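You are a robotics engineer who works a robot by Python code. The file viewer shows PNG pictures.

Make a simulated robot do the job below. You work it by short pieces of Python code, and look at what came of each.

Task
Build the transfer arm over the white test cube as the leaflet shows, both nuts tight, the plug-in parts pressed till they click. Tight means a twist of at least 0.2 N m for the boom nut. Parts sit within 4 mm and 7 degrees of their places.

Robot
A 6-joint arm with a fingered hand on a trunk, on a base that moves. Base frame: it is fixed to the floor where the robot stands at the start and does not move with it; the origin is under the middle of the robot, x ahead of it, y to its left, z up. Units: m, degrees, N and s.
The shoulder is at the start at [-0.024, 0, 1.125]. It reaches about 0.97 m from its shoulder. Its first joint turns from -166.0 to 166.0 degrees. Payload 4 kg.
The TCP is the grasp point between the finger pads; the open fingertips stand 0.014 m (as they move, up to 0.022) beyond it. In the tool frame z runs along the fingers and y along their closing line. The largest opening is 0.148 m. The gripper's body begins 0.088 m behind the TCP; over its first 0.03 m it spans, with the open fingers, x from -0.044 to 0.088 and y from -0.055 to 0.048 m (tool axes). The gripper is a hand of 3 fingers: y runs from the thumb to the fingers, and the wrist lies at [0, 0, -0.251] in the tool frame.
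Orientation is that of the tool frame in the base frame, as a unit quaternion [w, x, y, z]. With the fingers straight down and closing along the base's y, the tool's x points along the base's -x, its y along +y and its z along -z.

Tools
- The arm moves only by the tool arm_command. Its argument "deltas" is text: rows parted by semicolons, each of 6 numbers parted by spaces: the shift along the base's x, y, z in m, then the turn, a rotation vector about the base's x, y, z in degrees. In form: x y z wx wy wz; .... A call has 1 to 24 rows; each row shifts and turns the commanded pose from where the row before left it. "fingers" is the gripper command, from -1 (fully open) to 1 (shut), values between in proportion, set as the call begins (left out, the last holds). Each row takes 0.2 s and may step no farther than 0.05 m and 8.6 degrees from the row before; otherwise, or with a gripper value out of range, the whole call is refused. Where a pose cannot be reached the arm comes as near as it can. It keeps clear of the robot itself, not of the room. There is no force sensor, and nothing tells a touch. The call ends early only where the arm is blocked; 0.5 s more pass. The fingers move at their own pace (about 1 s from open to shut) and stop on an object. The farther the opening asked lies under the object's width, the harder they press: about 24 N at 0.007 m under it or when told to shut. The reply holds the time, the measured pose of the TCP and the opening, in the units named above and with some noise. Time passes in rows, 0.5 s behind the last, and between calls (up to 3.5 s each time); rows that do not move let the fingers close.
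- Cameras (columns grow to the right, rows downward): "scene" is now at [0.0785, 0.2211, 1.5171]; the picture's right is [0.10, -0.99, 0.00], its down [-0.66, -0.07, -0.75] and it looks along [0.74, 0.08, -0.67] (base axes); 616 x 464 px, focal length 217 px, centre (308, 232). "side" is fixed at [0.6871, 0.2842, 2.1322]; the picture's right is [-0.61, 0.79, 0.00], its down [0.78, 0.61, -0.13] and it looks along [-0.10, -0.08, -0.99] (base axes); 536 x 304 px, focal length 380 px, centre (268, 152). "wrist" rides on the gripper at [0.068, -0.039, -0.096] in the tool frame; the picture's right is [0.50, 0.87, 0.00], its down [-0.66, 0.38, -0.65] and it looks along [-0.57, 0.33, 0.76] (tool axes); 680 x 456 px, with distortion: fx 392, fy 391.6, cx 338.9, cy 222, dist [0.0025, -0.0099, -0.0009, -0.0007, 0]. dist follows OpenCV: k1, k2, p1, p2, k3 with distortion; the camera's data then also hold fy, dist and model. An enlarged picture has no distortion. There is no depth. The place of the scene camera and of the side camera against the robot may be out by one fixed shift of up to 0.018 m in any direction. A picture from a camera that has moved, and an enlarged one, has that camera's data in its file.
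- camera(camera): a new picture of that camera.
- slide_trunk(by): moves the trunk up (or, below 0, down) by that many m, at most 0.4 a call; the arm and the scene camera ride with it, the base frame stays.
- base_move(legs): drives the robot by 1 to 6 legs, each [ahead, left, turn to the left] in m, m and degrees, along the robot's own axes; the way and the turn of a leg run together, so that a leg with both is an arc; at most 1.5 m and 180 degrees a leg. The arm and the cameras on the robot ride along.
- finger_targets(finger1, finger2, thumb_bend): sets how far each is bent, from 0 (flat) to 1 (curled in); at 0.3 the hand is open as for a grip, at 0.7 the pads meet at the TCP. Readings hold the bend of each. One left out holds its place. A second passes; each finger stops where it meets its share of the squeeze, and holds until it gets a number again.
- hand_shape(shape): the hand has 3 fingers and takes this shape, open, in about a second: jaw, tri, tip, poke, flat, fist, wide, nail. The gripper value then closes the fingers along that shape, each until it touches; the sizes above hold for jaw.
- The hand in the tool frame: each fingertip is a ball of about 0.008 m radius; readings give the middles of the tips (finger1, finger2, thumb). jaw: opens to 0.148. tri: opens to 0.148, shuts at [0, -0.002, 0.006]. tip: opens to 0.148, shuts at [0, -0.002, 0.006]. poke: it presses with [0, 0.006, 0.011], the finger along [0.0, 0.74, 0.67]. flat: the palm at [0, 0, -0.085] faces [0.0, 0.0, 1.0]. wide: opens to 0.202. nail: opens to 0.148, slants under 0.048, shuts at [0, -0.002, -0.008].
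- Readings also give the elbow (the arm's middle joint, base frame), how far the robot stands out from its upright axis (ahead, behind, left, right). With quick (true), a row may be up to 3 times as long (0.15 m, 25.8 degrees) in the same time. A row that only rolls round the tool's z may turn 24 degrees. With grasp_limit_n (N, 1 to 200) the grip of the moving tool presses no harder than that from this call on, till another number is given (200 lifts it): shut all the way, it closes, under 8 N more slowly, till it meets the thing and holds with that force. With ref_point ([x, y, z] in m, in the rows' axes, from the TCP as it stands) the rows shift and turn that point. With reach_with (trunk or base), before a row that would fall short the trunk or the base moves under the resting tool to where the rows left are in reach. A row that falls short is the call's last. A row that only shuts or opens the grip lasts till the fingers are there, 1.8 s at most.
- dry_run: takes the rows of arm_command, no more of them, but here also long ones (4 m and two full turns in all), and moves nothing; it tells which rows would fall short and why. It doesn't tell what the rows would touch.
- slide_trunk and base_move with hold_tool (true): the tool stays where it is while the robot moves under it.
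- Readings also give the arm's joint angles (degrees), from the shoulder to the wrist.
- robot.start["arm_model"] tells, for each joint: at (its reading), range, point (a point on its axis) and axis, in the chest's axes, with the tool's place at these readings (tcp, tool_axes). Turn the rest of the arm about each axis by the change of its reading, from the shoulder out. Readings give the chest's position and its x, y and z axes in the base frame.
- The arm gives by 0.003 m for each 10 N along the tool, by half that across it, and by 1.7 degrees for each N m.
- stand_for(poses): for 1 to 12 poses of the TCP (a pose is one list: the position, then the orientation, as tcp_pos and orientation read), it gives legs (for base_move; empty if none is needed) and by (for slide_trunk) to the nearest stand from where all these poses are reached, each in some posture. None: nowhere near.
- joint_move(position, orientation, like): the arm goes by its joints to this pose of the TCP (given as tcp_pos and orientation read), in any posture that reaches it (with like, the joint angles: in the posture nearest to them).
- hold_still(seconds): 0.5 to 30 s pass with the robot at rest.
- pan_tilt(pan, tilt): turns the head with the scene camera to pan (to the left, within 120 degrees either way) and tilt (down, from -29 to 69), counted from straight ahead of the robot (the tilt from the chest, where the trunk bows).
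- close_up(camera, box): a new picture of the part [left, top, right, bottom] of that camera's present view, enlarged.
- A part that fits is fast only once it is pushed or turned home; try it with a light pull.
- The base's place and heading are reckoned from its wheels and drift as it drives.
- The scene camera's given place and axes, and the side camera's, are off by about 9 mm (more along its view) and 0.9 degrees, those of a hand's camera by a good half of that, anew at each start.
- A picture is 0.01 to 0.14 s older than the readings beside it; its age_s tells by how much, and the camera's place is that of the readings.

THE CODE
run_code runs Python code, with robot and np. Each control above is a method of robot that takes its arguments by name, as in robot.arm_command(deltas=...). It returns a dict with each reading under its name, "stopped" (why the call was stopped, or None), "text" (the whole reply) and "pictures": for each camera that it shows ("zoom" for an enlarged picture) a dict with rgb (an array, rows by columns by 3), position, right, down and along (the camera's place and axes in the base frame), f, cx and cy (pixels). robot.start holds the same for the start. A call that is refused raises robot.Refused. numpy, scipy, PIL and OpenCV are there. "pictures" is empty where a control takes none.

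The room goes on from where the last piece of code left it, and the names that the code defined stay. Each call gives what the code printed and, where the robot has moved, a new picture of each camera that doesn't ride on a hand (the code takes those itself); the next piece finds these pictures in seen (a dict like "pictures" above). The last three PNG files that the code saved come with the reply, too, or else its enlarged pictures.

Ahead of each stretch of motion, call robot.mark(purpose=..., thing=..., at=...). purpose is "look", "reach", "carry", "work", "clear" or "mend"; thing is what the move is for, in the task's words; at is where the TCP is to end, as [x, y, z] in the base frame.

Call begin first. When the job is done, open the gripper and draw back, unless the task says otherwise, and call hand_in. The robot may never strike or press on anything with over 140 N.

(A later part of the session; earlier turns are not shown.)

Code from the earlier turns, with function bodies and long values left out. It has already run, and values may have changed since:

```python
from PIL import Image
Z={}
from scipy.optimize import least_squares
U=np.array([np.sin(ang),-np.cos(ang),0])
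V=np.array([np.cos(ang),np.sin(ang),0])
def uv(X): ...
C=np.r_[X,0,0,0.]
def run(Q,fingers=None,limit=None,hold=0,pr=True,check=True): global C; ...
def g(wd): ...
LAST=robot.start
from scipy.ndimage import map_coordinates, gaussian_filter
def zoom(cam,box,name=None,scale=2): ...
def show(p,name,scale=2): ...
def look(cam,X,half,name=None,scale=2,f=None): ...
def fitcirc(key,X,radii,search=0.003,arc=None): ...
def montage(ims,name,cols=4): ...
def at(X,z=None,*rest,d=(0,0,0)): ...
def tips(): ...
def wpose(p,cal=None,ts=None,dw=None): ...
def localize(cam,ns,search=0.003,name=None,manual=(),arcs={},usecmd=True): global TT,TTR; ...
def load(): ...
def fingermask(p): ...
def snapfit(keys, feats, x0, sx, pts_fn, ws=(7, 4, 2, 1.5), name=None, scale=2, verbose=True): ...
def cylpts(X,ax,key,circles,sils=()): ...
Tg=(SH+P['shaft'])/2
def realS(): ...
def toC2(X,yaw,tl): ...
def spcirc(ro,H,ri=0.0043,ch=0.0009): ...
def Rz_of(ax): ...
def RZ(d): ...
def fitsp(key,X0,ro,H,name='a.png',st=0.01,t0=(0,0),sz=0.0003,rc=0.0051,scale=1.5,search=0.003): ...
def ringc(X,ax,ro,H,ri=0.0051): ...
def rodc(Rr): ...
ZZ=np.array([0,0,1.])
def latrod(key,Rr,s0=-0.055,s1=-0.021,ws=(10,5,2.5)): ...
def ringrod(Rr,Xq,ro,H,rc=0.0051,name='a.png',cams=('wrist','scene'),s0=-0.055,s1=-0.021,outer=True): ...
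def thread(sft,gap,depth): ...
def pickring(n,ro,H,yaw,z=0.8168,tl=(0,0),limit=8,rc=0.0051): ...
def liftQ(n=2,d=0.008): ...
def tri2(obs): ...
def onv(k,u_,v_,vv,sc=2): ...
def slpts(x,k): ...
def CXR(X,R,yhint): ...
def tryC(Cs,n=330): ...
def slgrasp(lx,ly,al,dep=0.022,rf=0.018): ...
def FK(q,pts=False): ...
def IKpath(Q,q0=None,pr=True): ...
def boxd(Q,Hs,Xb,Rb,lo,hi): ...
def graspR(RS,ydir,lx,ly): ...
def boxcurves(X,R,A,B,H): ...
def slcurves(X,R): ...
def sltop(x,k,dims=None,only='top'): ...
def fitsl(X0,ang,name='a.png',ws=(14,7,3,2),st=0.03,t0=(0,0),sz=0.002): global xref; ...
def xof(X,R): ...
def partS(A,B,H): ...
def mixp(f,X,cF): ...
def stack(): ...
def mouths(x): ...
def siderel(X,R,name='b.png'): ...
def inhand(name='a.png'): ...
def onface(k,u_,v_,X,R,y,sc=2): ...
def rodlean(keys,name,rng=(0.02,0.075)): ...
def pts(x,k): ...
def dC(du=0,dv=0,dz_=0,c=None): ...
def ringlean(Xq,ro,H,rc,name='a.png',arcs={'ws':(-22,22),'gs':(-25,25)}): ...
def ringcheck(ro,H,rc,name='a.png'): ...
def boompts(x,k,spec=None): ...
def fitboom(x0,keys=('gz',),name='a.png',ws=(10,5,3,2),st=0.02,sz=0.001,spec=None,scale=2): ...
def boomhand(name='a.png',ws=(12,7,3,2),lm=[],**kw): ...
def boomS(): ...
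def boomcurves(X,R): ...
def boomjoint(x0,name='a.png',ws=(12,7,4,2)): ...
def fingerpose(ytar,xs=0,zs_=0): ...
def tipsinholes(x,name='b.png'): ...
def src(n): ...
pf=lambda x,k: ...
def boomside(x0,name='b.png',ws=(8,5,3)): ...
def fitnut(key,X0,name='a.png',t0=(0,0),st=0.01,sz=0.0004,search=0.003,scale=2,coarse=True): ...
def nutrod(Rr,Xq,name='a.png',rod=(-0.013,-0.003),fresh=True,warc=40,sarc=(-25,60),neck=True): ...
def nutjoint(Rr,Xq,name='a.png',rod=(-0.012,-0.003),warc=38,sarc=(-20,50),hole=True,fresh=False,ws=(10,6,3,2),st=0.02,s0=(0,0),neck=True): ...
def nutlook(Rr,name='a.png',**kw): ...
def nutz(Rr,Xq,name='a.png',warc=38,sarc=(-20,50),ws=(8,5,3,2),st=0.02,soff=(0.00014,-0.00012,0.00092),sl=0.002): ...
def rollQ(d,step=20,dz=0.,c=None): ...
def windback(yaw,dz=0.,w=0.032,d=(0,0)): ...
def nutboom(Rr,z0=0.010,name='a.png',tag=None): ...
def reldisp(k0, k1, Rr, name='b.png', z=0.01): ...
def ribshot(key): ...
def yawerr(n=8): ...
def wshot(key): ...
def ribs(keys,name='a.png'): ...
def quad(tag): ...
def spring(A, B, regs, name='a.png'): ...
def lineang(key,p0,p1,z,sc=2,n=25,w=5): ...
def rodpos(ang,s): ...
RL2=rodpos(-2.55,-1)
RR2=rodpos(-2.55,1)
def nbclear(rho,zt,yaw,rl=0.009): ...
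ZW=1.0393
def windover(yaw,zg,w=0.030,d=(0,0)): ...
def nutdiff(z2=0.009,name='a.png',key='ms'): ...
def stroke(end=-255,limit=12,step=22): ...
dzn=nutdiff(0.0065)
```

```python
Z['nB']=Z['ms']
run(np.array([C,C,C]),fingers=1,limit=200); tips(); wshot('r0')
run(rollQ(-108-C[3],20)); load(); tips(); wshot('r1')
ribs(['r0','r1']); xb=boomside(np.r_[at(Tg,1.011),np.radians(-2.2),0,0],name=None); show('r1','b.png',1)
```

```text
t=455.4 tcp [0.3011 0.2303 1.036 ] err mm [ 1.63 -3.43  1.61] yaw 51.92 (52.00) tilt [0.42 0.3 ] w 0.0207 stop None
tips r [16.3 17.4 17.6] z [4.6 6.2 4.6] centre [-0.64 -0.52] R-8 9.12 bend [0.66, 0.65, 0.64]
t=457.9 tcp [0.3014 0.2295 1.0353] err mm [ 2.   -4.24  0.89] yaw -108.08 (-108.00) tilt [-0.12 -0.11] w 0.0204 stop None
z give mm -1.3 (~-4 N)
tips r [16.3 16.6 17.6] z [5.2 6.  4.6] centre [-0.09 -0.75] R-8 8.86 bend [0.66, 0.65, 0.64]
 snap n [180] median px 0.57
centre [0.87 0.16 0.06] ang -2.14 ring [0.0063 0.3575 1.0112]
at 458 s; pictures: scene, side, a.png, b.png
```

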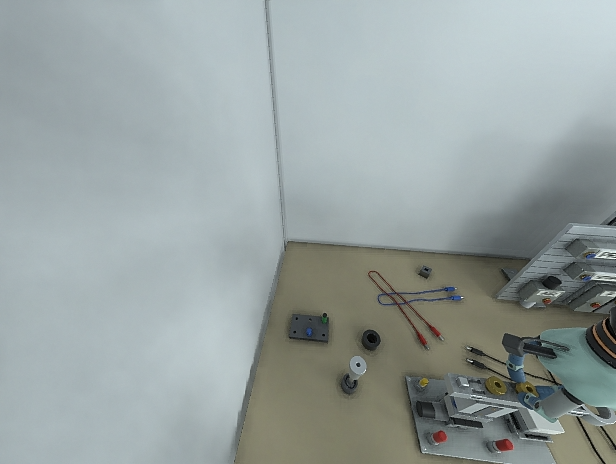

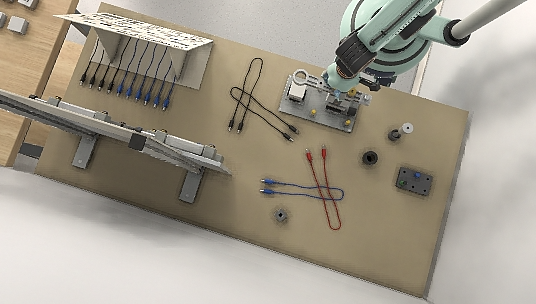

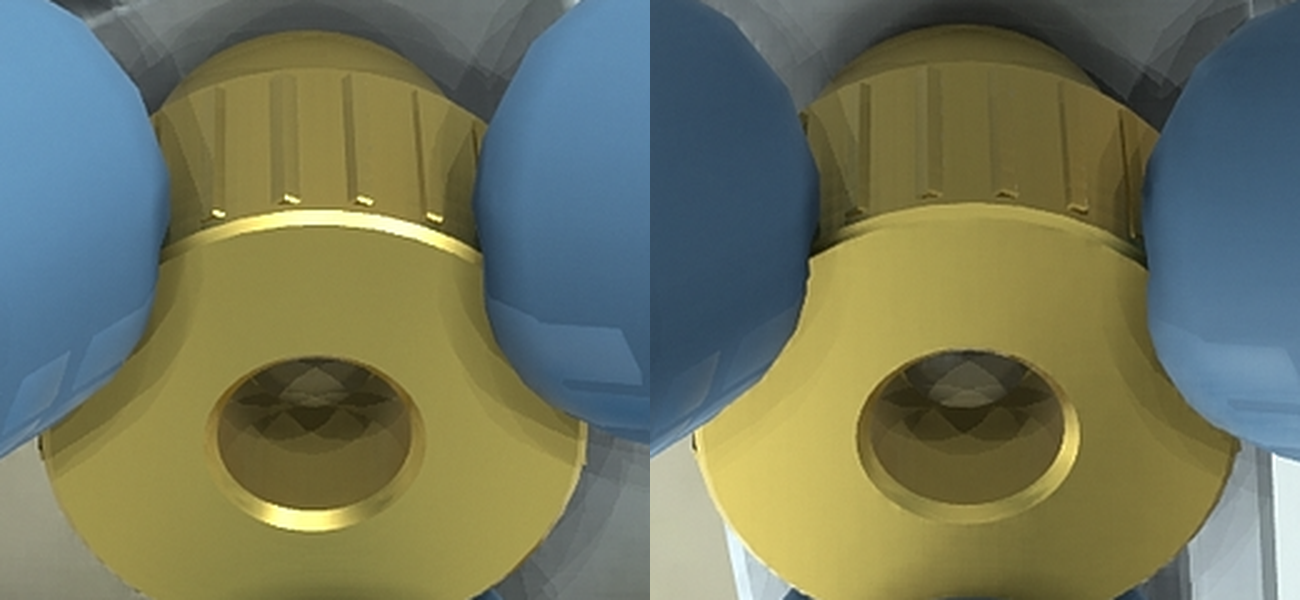

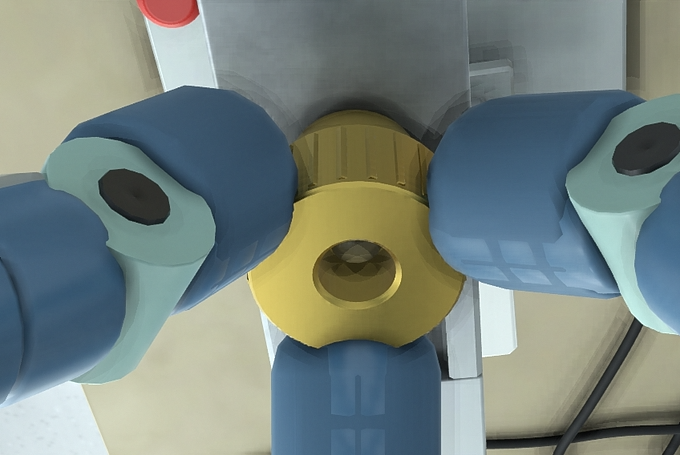

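```python
run(rollQ(-84,14)); load(); tips(); wshot('r2'); print(LAST['fingertips'])
ribs(['r1','r2']); xb=boomside(np.r_[at(Tg,1.011),np.radians(-2.6),0,0],name=None); show('r2','b.png',1)
Z['t']=look('scene',np.array(RR2)-0.018*U+[0,0,0.002],0.03,'c.png',1)
```

```text
t=459.6 tcp [0.3007 0.2298 1.0348] err mm [ 1.29 -3.97  0.4 ] yaw -191.97 (-192.00) tilt [0.07 0.25] w 0.0203 stop None
z give mm -1.5 (~-5 N)
tips r [16.1 16.6 17.6] z [5.2 4.8 4.6] centre [-0.28 -0.81] R-8 8.8 bend [0.66, 0.66, 0.64]
[[0.0139, 0.0082, 0.0052], [-0.0137, 0.0093, 0.0048], [0.0005, -0.0176, 0.0046]]
 snap n [176] median px 0.60
centre [0.53 0.35 0.03] ang -2.83 ring [0.0059 0.356  1.0111]
at 460 s; pictures: scene, side, a.png, b.png, c.png
```

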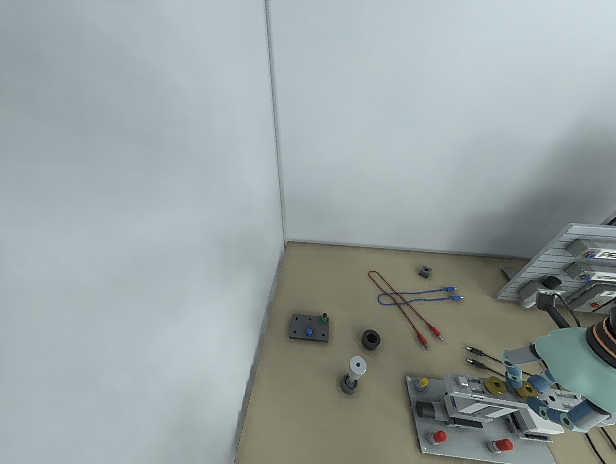

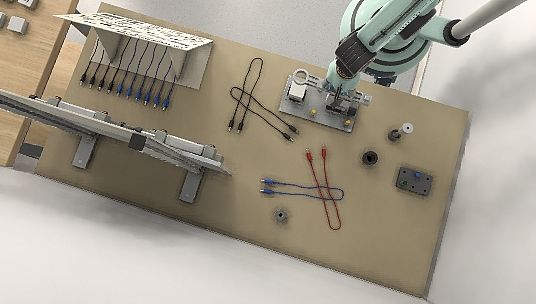

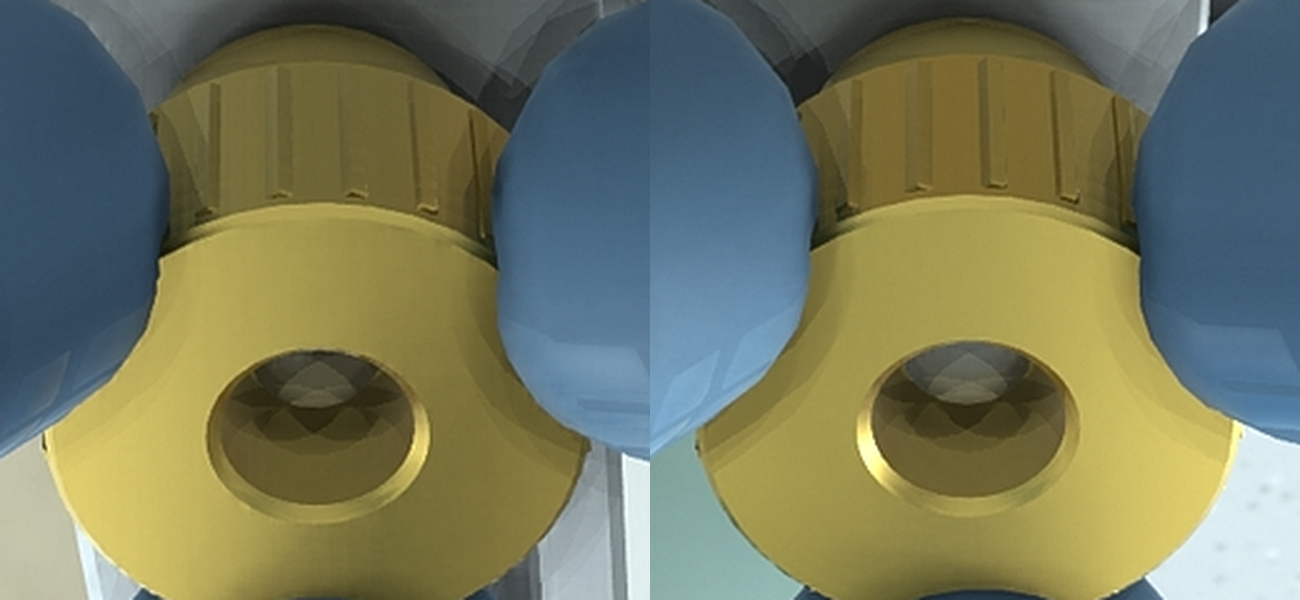

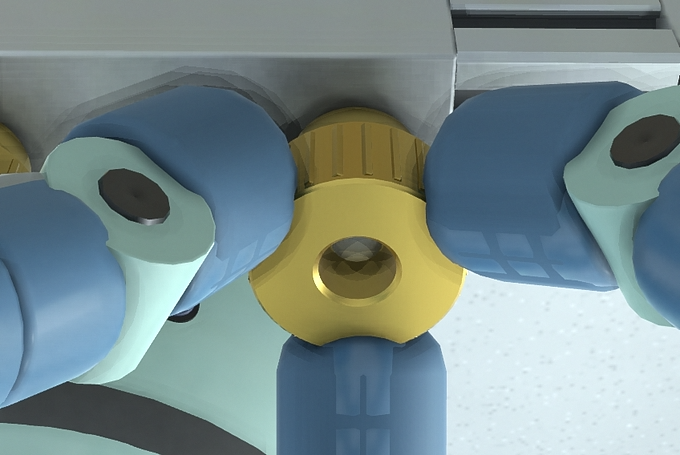

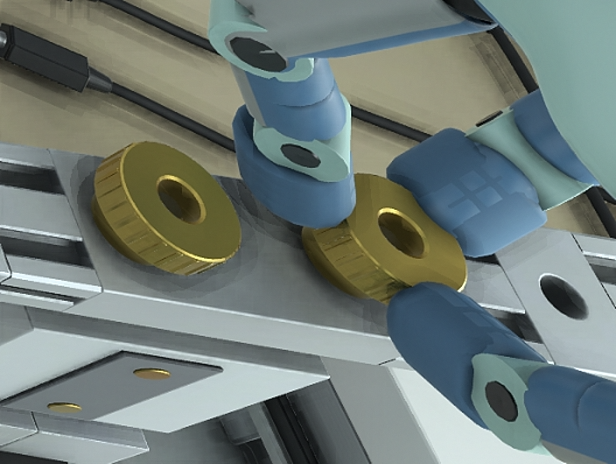

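```python
run(rollQ(-44,9)); load(); tips(); wshot('r3'); print(LAST['fingertips'],LAST['joint angles'],LAST["joints allow a turn about the tool's z of"])
ribs(['r2','r3']); xb=boomside(np.r_[at(Tg,1.011),np.radians(-3.2),0,0],name=None); show('r3','b.png',1)
```

```text
t=461.1 tcp [0.3002 0.2305 1.035 ] err mm [ 0.79 -3.19  0.57] yaw -236.04 (-236.00) tilt [0.08 0.34] w 0.02 stop None
z give mm -0.9 (~-3 N)
tips r [16.5 16.6 17.6] z [4.8 4.8 4.6] centre [-0.1  -0.72] R-8 8.89 bend [0.66, 0.66, 0.64]
[[0.0146, 0.0076, 0.0048], [-0.0137, 0.0093, 0.0048], [0.0005, -0.0176, 0.0046]] [30.5, -15.7, 0.0, 131.6, 6.0, 56.1, 132.9] [40.0, -300.0]
 snap n [177] median px 0.62
centre [0.69 0.35 0.04] ang -3.08 ring [0.006  0.3554 1.0111]
at 461 s; pictures: scene, side, a.png, b.png
```

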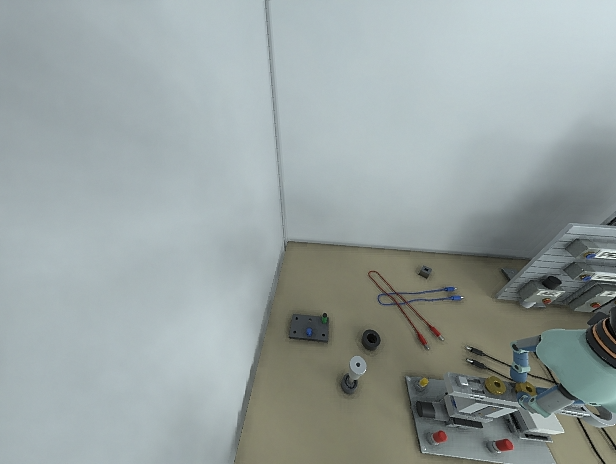

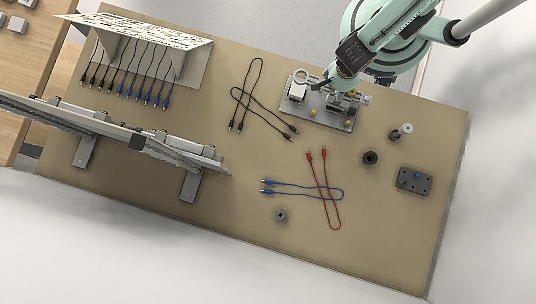

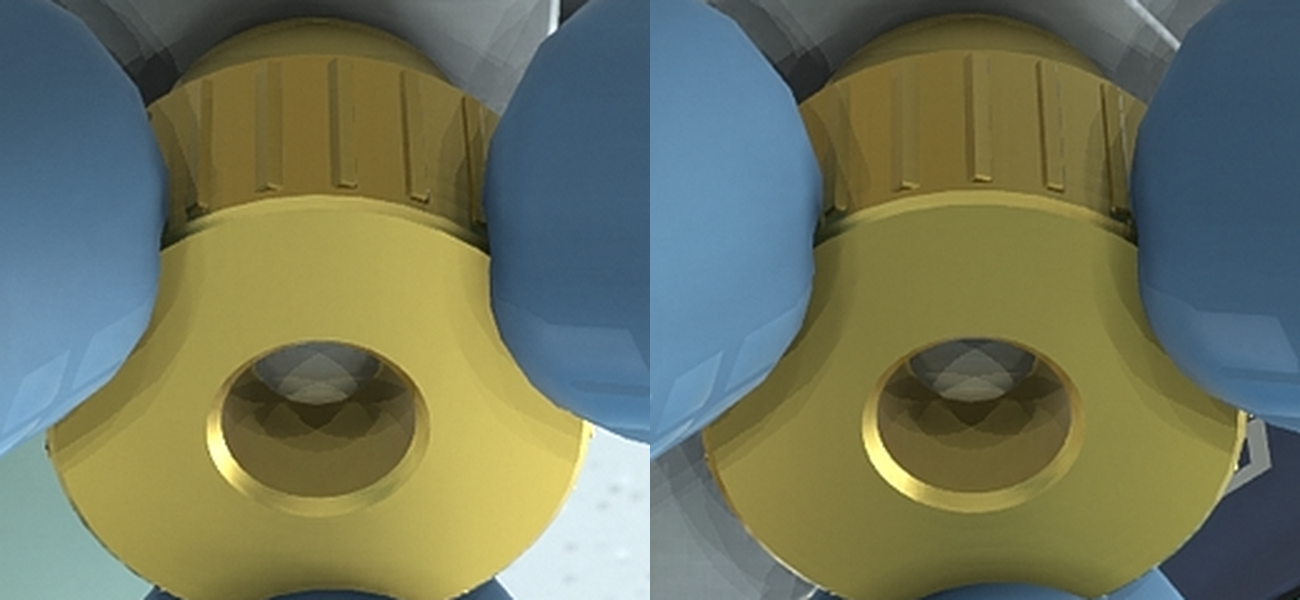

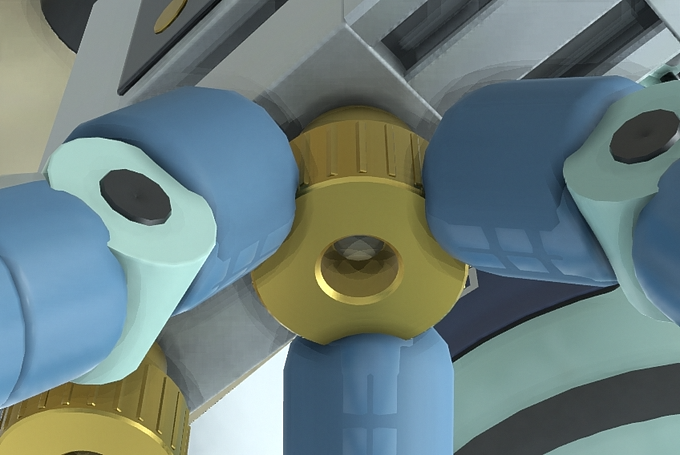

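```python
run(rollQ(-34,8.5)); load(); tips(); wshot('r4'); print(LAST['fingertips'],LAST['joint angles'],LAST["joints allow a turn about the tool's z of"])
ribs(['r3','r4']); xb=boomside(np.r_[at(Tg,1.011),np.radians(-3.2),0,0],name=None); show('r4','b.png',1)
quad('LA'); montage([Image.fromarray(Z['LA%d'%i]['rgb']) for i in range(4)],'c.png',2)
```

```text
t=463.1 tcp [0.2998 0.2302 1.0363] err mm [ 0.31 -3.51  1.9 ] yaw -269.65 (-270.00) tilt [0.22 0.2 ] w 0.0201 stop None
z give mm -0.1 (~-0 N)
tips r [16.3 16.6 16.4] z [5.9 4.8 5.3] centre [-0.16  0.03] R-8 8.43 bend [0.66, 0.66, 0.64]
[[0.0149, 0.0066, 0.0059], [-0.0133, 0.0099, 0.0048], [0.0003, -0.0164, 0.0053]] [30.7, -15.7, 0.0, 131.5, 6.2, 56.3, 166.2] [0.0, -340.0]
 snap n [186] median px 0.71
centre [0.78 0.28 0.05] ang -3.47 ring [0.0061 0.3544 1.0111]
yaw err 0.348 sd 0.000; z err 1.90 sd 0.00
at 463 s; pictures: scene, side, a.png, b.png, c.png
```

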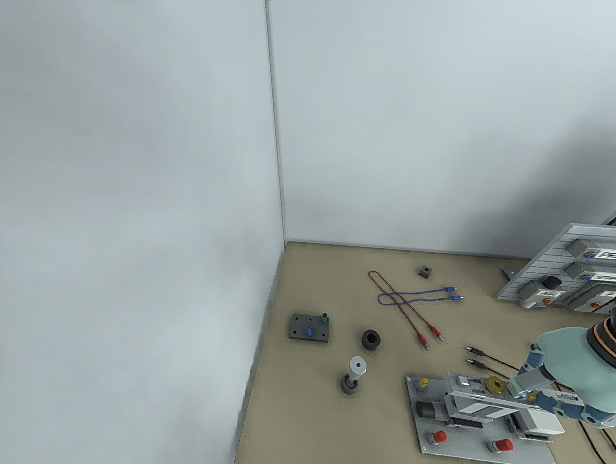

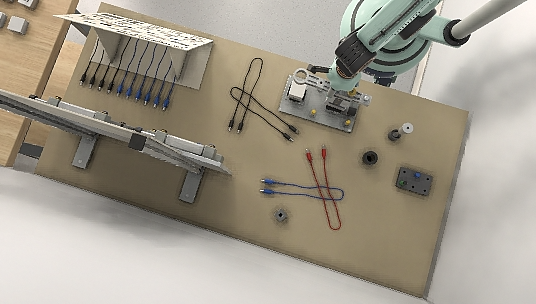

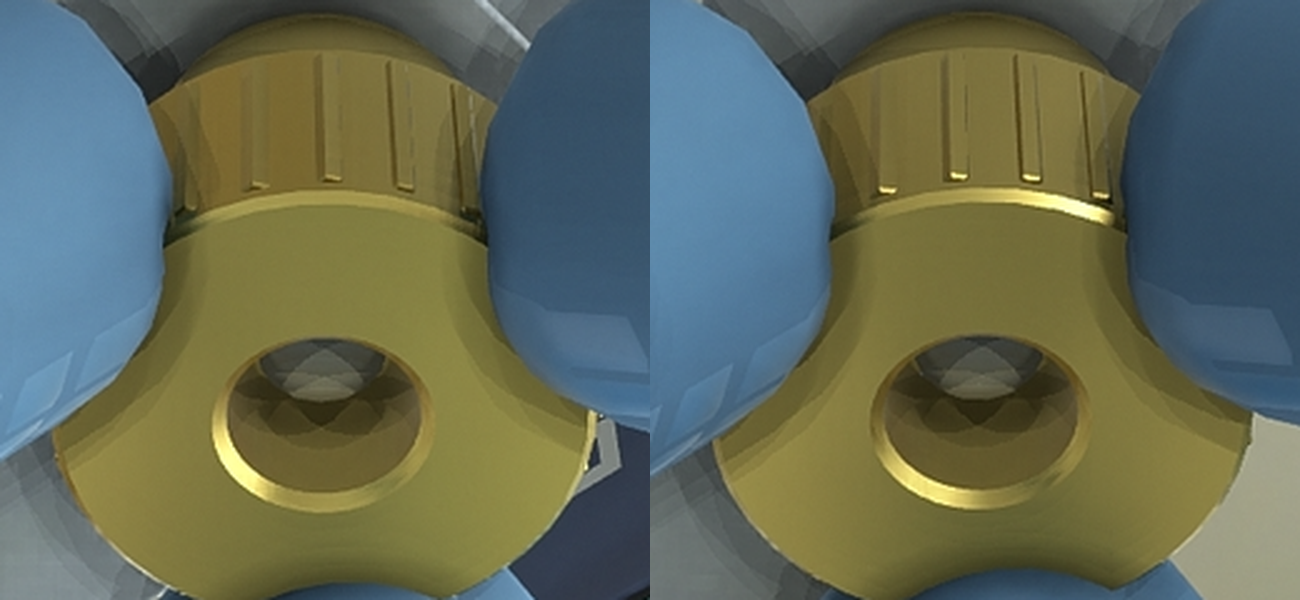

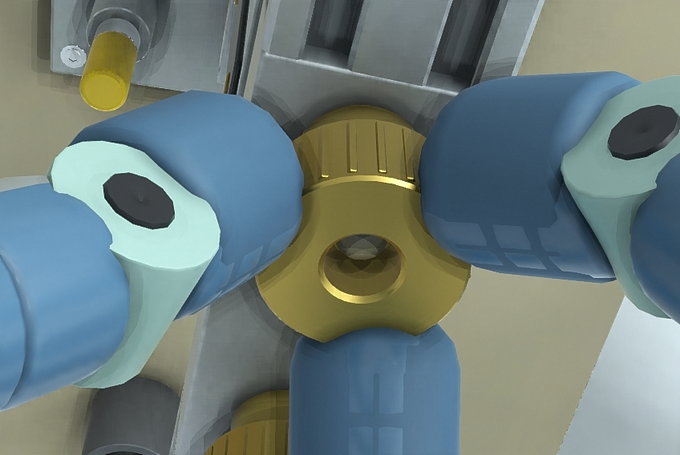

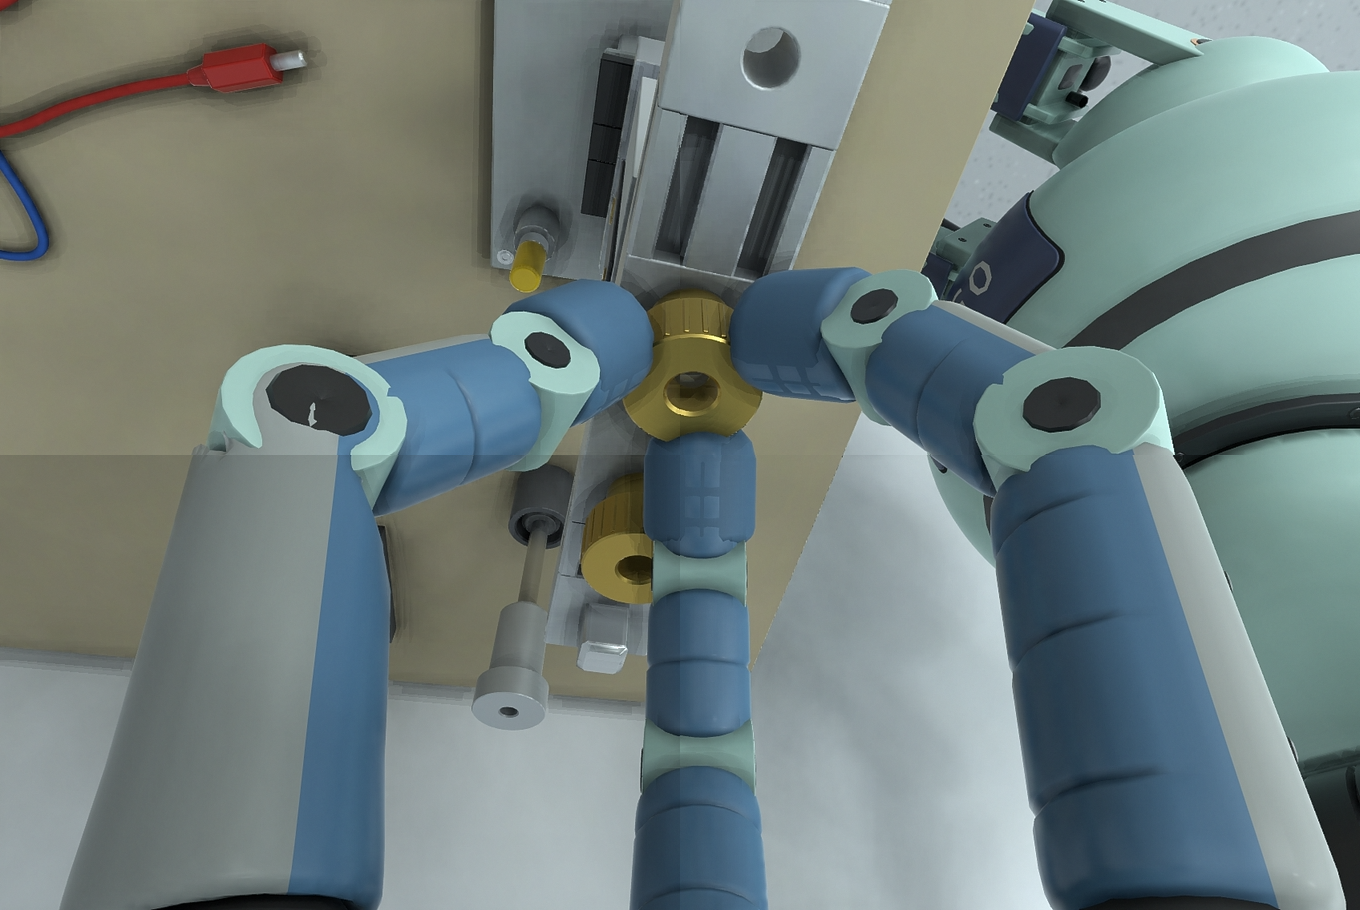

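```python
run(rollQ(11,11))
Q=rollQ(-186-C[3],23); Q=np.vstack([C,Q,dC(0,0,-0.0028,Q[-1])]); run(Q,fingers=g(0.029)); 
run(np.array([C,C,C]),fingers=1,limit=200); tips(); wshot('r0')
run(rollQ(-36,9)); load(); tips(); wshot('r1'); print(LAST['fingertips'],LAST['joint angles'])
ribs(['r0','r1']); xb=boomside(np.r_[at(Tg,1.011),np.radians(-3.2),0,0],name=None); show('r1','b.png',1)
```

```text
t=463.8 tcp [0.3009 0.2306 1.0366] err mm [ 1.43 -3.14  2.18] yaw -258.70 (-259.00) tilt [0.36 0.45] w 0.0201 stop None
t=466.8 tcp [0.3018 0.2299 1.0334] err mm [ 2.31 -3.8   1.78] yaw -186.16 (-186.00) tilt [-0.05 -0.04] w 0.0277 stop None
t=467.9 tcp [0.3014 0.2307 1.0327] err mm [ 1.95 -3.    1.06] yaw -186.18 (-186.00) tilt [ 0.05 -0.01] w 0.0187 stop None
tips r [15.8 18.5 17.7] z [6.1 4.9 5.5] centre [-1.59 -0.37] R-8 9.37 bend [0.66, 0.65, 0.65]
t=469.2 tcp [0.3012 0.2302 1.0335] err mm [ 1.78 -3.52  1.85] yaw -221.91 (-222.00) tilt [-0.02  0.41] w 0.0191 stop None
z give mm 0.0 (~0 N)
tips r [12.6 18.9 14.8] z [4.  5.9 5. ] centre [-3.56  0.8 ] R-8 7.96 bend [0.68, 0.65, 0.65]
[[0.0123, 0.0026, 0.004], [-0.0131, 0.0136, 0.0059], [-0.0002, -0.0148, 0.005]] [30.5, -15.2, 0.0, 131.6, 5.8, 55.7, 118.7]
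 snap n [177] median px 0.66
centre [-0.03 -0.33  0.05] ang -3.23 ring [0.0053 0.3544 1.0111]
at 469 s; pictures: scene, side, a.png, b.png
```

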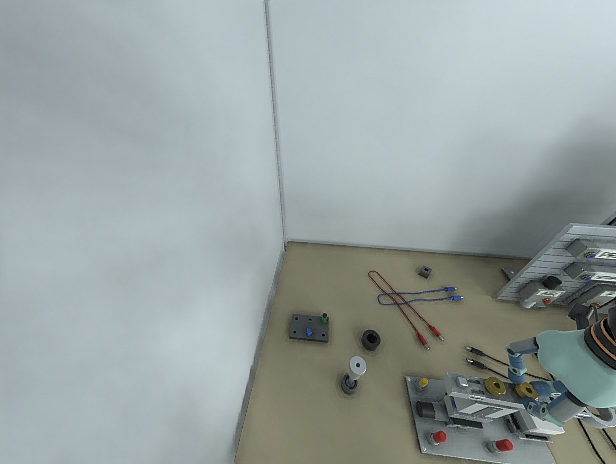

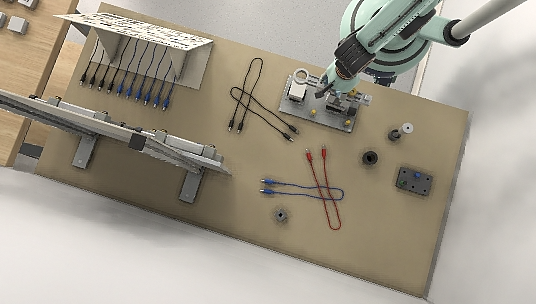

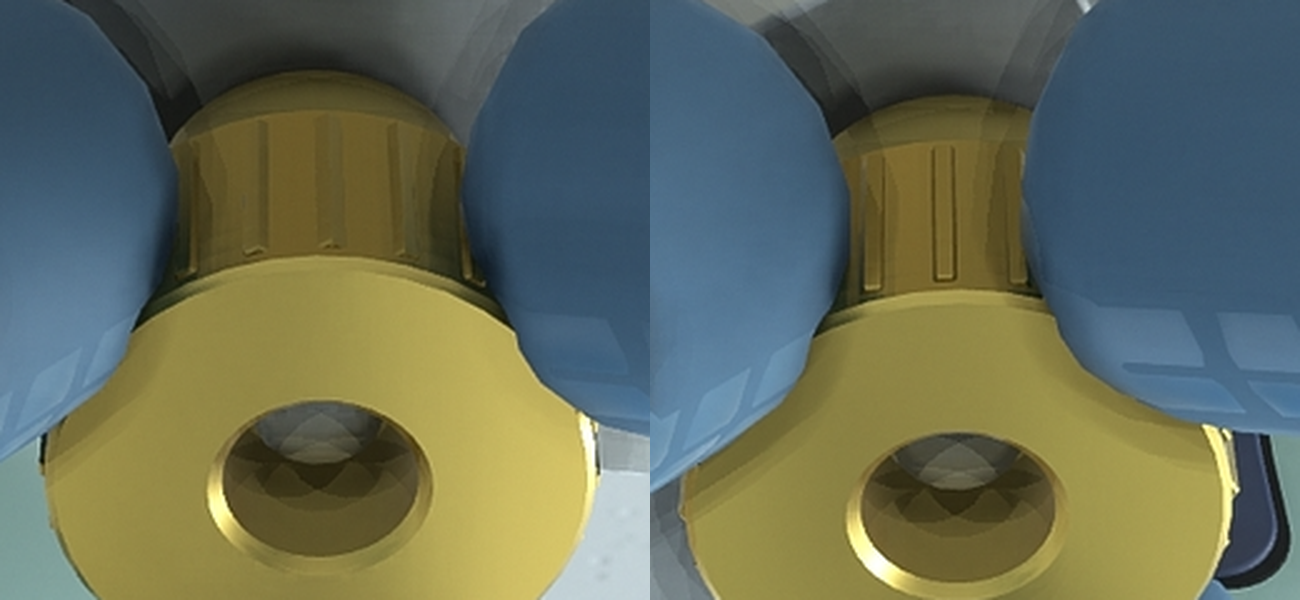

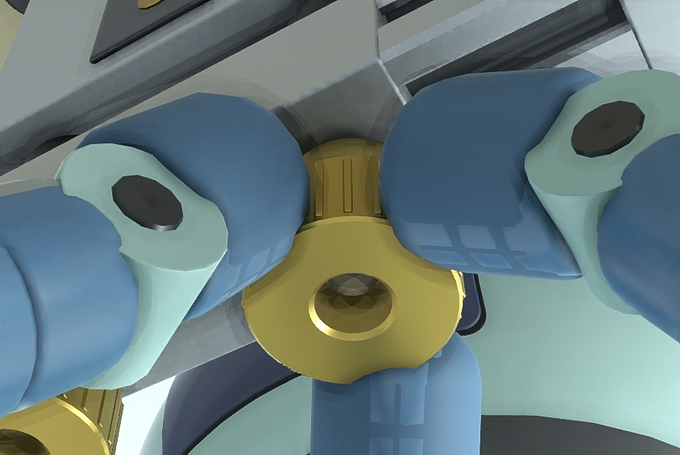

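```python
for i in range(4): Z['LC%d'%i]=Z['LA%d'%i]
quad('LA'); montage([Image.fromarray(Z['LA%d'%i]['rgb']) for i in range(4)],'b.png',2)
run(np.array([C,C,C]),fingers=g(0.030)); tips(); quad('LB'); print(Z['LAj'],Z['LBj'])
montage([Image.fromarray(Z['LB%d'%i]['rgb']) for i in range(4)],'a.png',2); dzn=nutdiff(0.006,name='c.png')
```

```text
yaw err 0.090 sd 0.000; z err 1.85 sd 0.00
t=470.4 tcp [0.3001 0.2298 1.0338] err mm [ 0.62 -3.98  2.15] yaw -221.76 (-222.00) tilt [-0.06  0.42] w 0.0272 stop None
tips r [18.7 22.9 21.4] z [4.7 5.7 4.3] centre [-2.59 -0.29] R-8 13.25 bend [0.65, 0.62, 0.62]
yaw err 0.239 sd 0.000; z err 2.15 sd 0.00
([30.5, -15.2, 0.0, 131.6, 5.8, 55.7, 118.7], array([0.0897, 0.0019])) ([30.4, -15.4, 0.0, 131.6, 5.8, 55.9, 118.7], array([0.2391, 0.0022]))
second nut above first 0.04 mm; line -2.34 deg; first at [-0.73 -0.27  7.2 ]
at 470 s; pictures: scene, side, b.png, a.png, c.png
```

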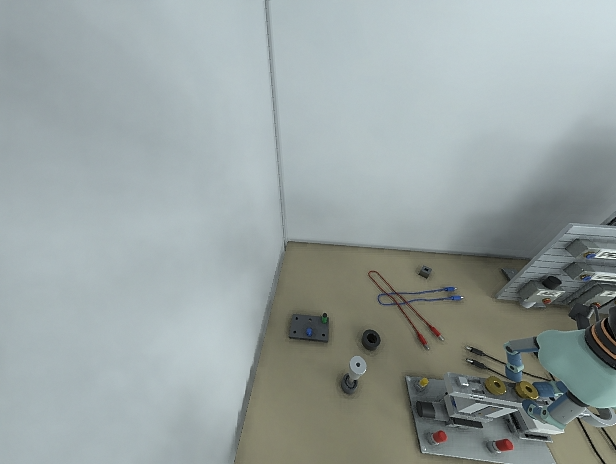

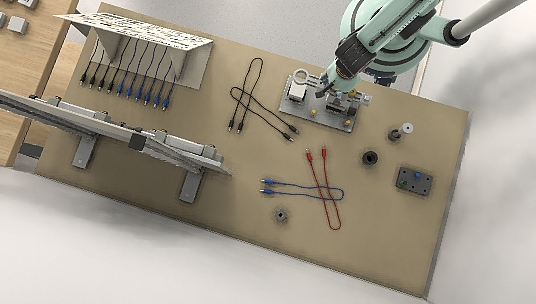

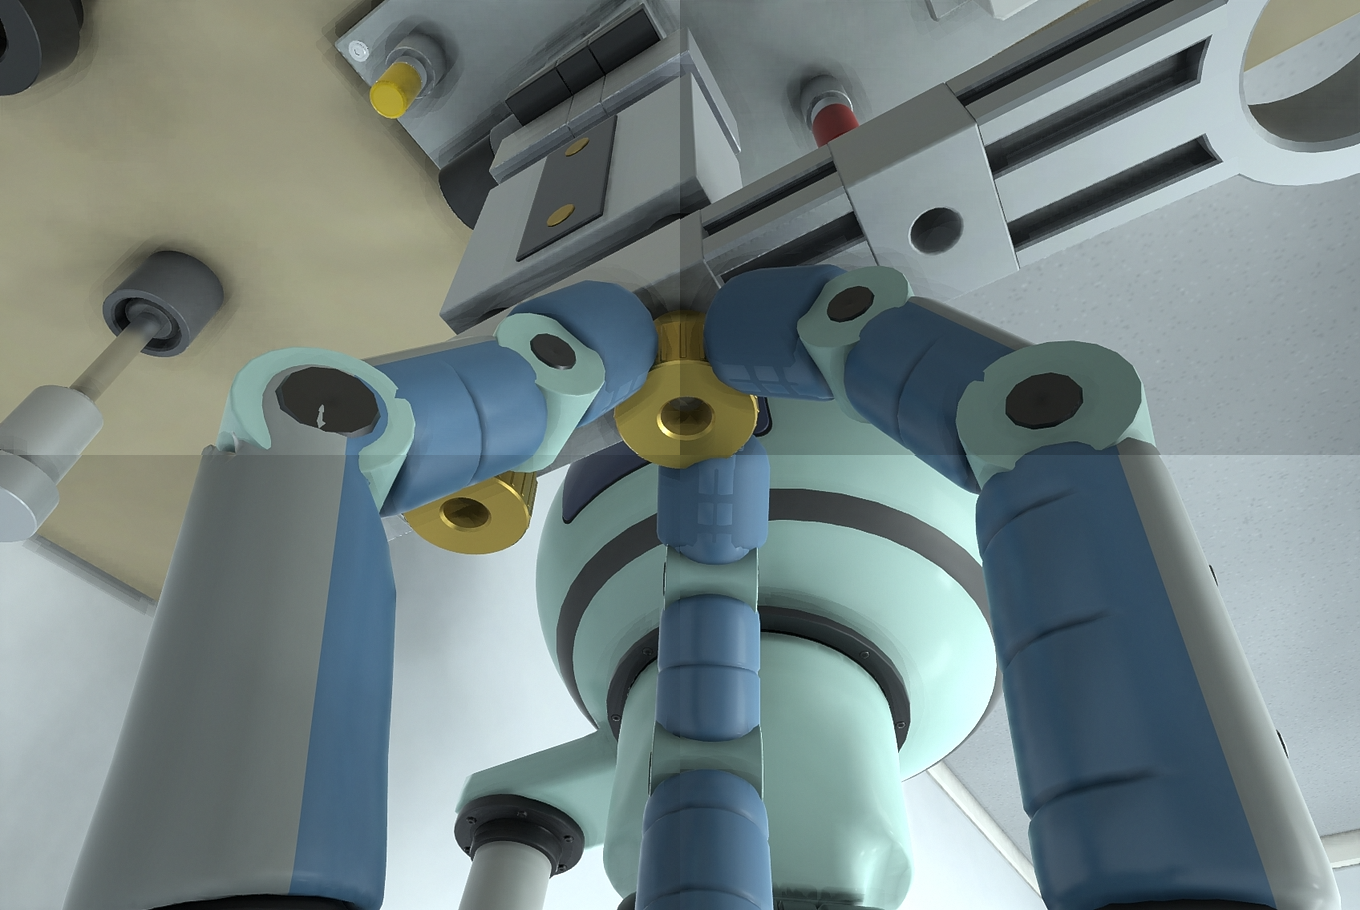

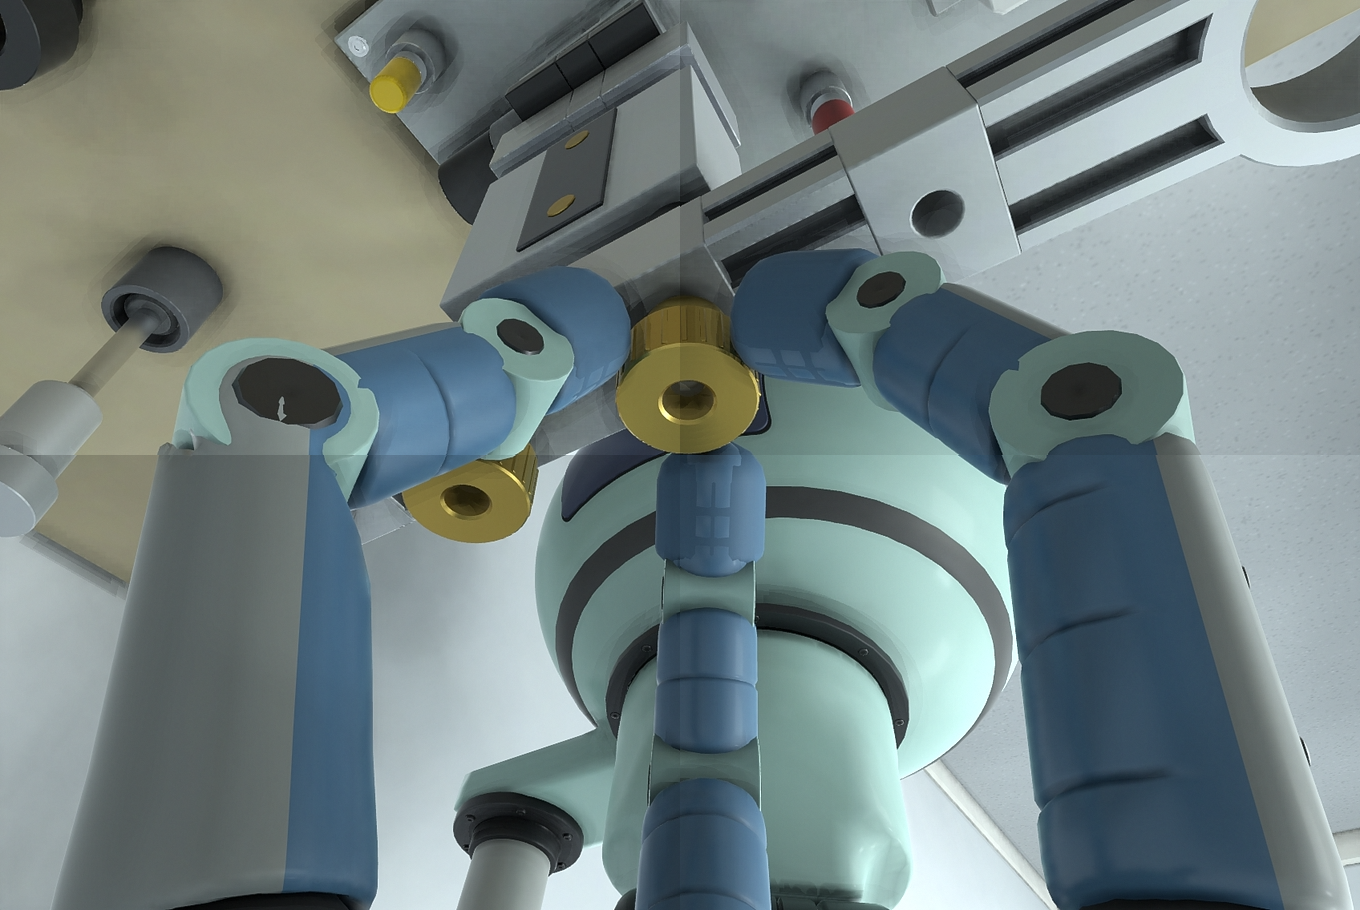

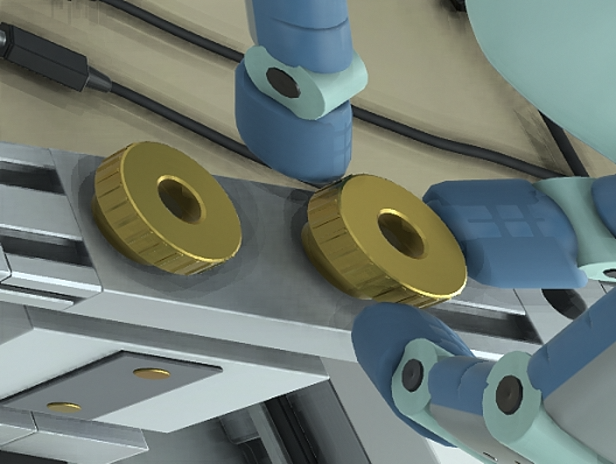

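```python
print(LAST['fingertips'])
regs2=[(0,15,15,90,100,0.835),(0,330,20,450,125,0.84),(0,100,240,230,350,0.83),(0,15,380,110,440,0.92),(0,435,160,485,230,0.83),(1,110,65,180,120,0.835),(1,400,220,500,320,0),(1,520,220,660,320,0),(1,520,330,660,440,0),(3,235,290,340,430,0.02),(3,130,15,280,140,0.35),(2,450,340,590,420,0.7)]
spring('LA','LB',regs2)
for i in range(4): Z['LD%d'%i]=Z['LB%d'%i]
run(np.array([C,C,C]),fingers=g(0.040)); tips(); print(LAST['fingertips']); quad('LB'); print(Z['LBj']); spring('LA','LB',regs2)
```

```text
[[0.0178, 0.0057, 0.0047], [-0.0167, 0.0156, 0.0057], [-0.0002, -0.0214, 0.0043]]
0 (52.5, 57.5) [-0.54 -5.5 ] cc 0.97 dist 0.38
0 (390.0, 72.5) [-0.4  -4.78] cc 0.97 dist 0.32
0 (165.0, 295.0) [-1.1  -4.21] cc 0.99 dist 0.42
0 (62.5, 410.0) [-1.14 -4.92] cc 0.99 dist 0.35
0 (460.0, 195.0) [-0.8  -4.65] cc 0.99 dist 0.35
1 (145.0, 92.5) [-0.43 -4.11] cc 0.96 dist 0.32
1 (450.0, 270.0) [-13.37 -11.1 ] cc 0.92 dist 1.50
1 (590.0, 270.0) [-1.92 -0.15] cc 0.94 dist 1.62
1 (590.0, 385.0) [-1.88 -0.19] cc 0.88 dist 1.80
3 (287.5, 360.0) [-2.47 -1.19] cc 0.81 dist 3.06
3 (205.0, 77.5) [-0.66 -2.23] cc 0.94 dist 1.22
2 (520.0, 380.0) [-1.06 -2.21] cc 1.00 dist 1.20
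hand moved mm [-0.52 -0.77  1.16] turn deg [-0.07  -0.004  0.109] sd 0.012 => twist -0.06 Nm res [-0.4 -0.   0.  -0.1  0.1 -0.1  0.1 -0.2  0.2  0.4 -0.1  0.1 11.8 10.1  0.1 -0.6 -0.2 -0.7  0.5 -0.2 -0.8  0.7 -0.5  0.2]
t=471.4 tcp [0.3001 0.2298 1.0338] err mm [ 0.62 -3.89  2.15] yaw -221.75 (-222.00) tilt [-0.06  0.42] w 0.0401 stop None
tips r [27.5 27.6 28.4] z [6.1 6.1 6.7] centre [-0.07 -0.55] R-8 19.85 bend [0.59, 0.59, 0.6]
[[0.0241, 0.0133, 0.0061], [-0.0237, 0.0142, 0.0061], [-0.0004, -0.0284, 0.0067]]
yaw err 0.246 sd 0.000; z err 2.15 sd 0.00
([30.4, -15.4, 0.0, 131.6, 5.8, 55.9, 118.7], array([0.2464, 0.0022]))
0 (52.5, 57.5) [-0.55 -5.54] cc 0.97 dist 0.38
0 (390.0, 72.5) [-0.4  -4.74] cc 0.97 dist 0.32
0 (165.0, 295.0) [-1.34 -4.72] cc 0.76 dist 0.42
0 (62.5, 410.0) [-1.18 -4.95] cc 0.99 dist 0.35
0 (460.0, 195.0) [-0.81 -4.57] cc 0.98 dist 0.35
1 (145.0, 92.5) [-0.4 -4. ] cc 0.96 dist 0.32
1 (450.0, 270.0) [ -8.04 -13.65] cc 0.75 dist 1.50
1 (590.0, 270.0) [-1.96 -0.07] cc 0.95 dist 1.62
1 (590.0, 385.0) [-1.28  0.05] cc 0.06 dist 1.80
3 (287.5, 360.0) [-2.55 -1.22] cc 0.82 dist 3.06
3 (205.0, 77.5) [-0.89 -2.11] cc 0.95 dist 1.22
2 (520.0, 380.0) [-1.16 -2.16] cc 1.00 dist 1.20
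hand moved mm [-0.54 -0.73  1.17] turn deg [-0.083 -0.008  0.116] sd 0.012 => twist -0.07 Nm res [-0.5 -0.1 -0.  -0.2  0.2  0.3  0.1 -0.2  0.2  0.3 -0.1  0.   6.3 12.6 -0.1 -0.8  0.3 -0.3 -0.7  0.5 -0.5 -0. ]
at 471 s; pictures: scene, side, a.png
```

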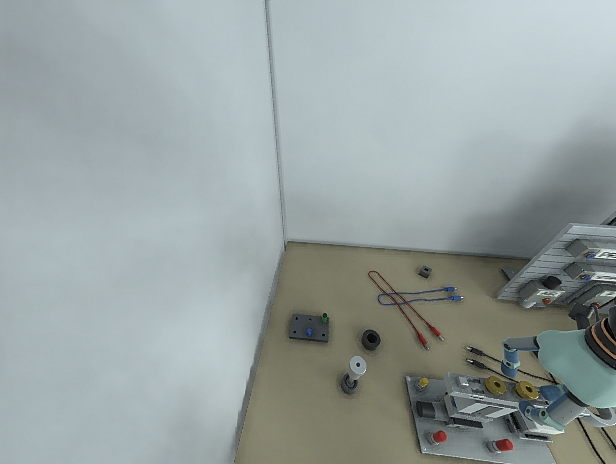

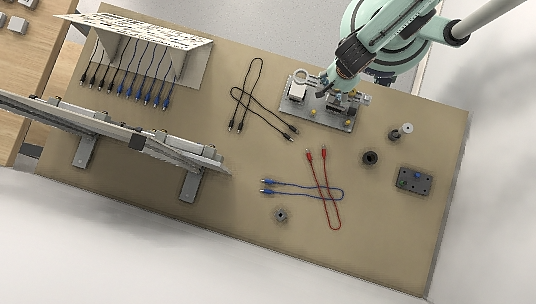

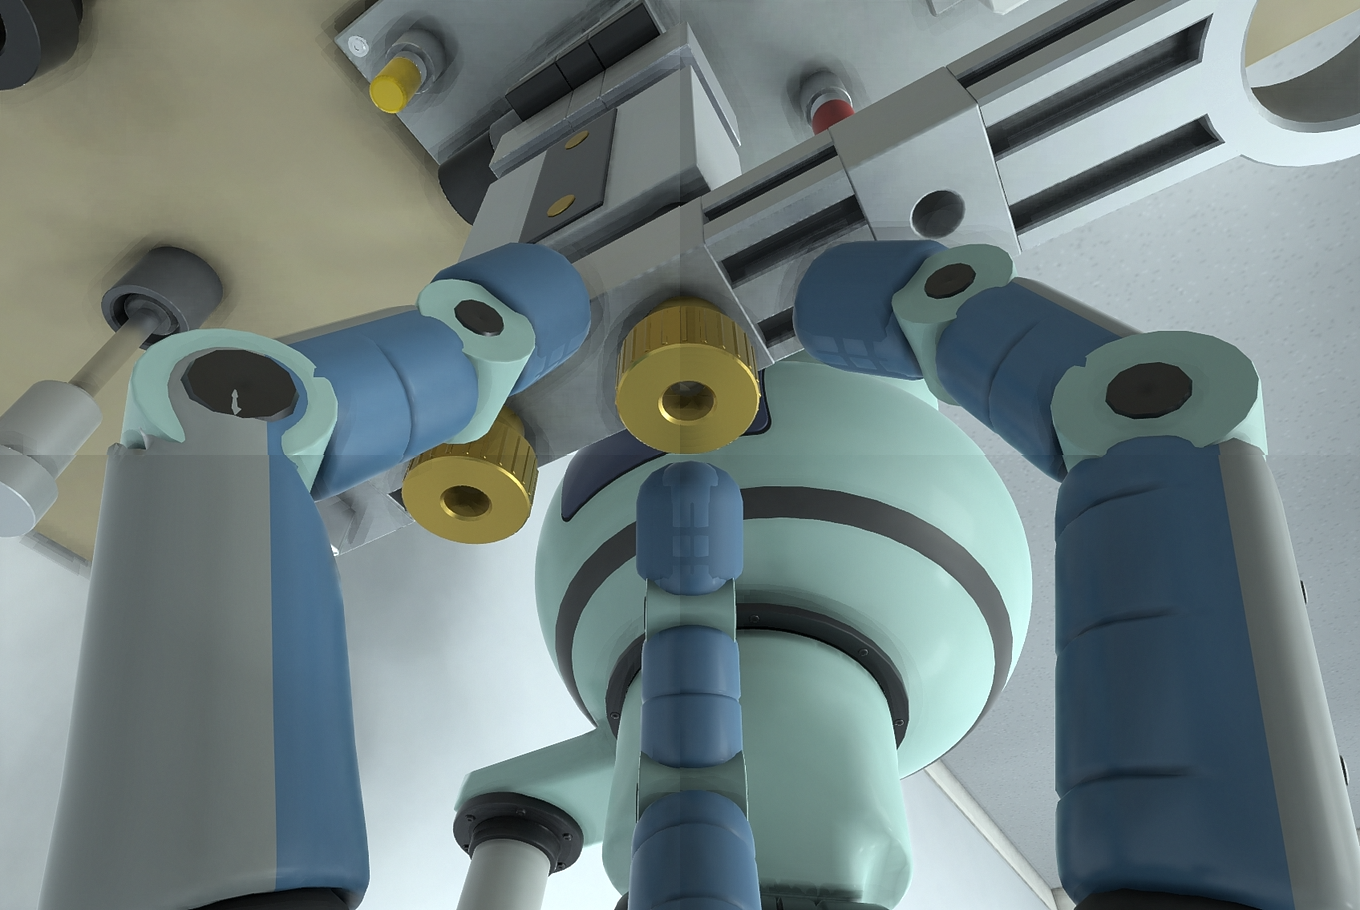

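```python
from PIL import ImageOps
Z['r9']=zoom('wrist',[229,110,449,258])
ims=[]
for k in ('r4','r0','r1','r9'):
    im=Image.fromarray(Z[k]['rgb']).crop((270,110,450,250)).resize((900,700),Image.LANCZOS); a_=np.array(im).astype(float)[...,0]; a_=a_-gaussian_filter(a_,25); ims.append(Image.fromarray(np.clip(128+a_*6,0,255).astype(np.uint8)).convert('RGB'))
montage(ims,'a.png',2)
Z['t']=look('wrist',np.array(RR2)+[0,0,0.002],0.012,'b.png',2)
```

```text
at 471 s; pictures: a.png, b.png
```

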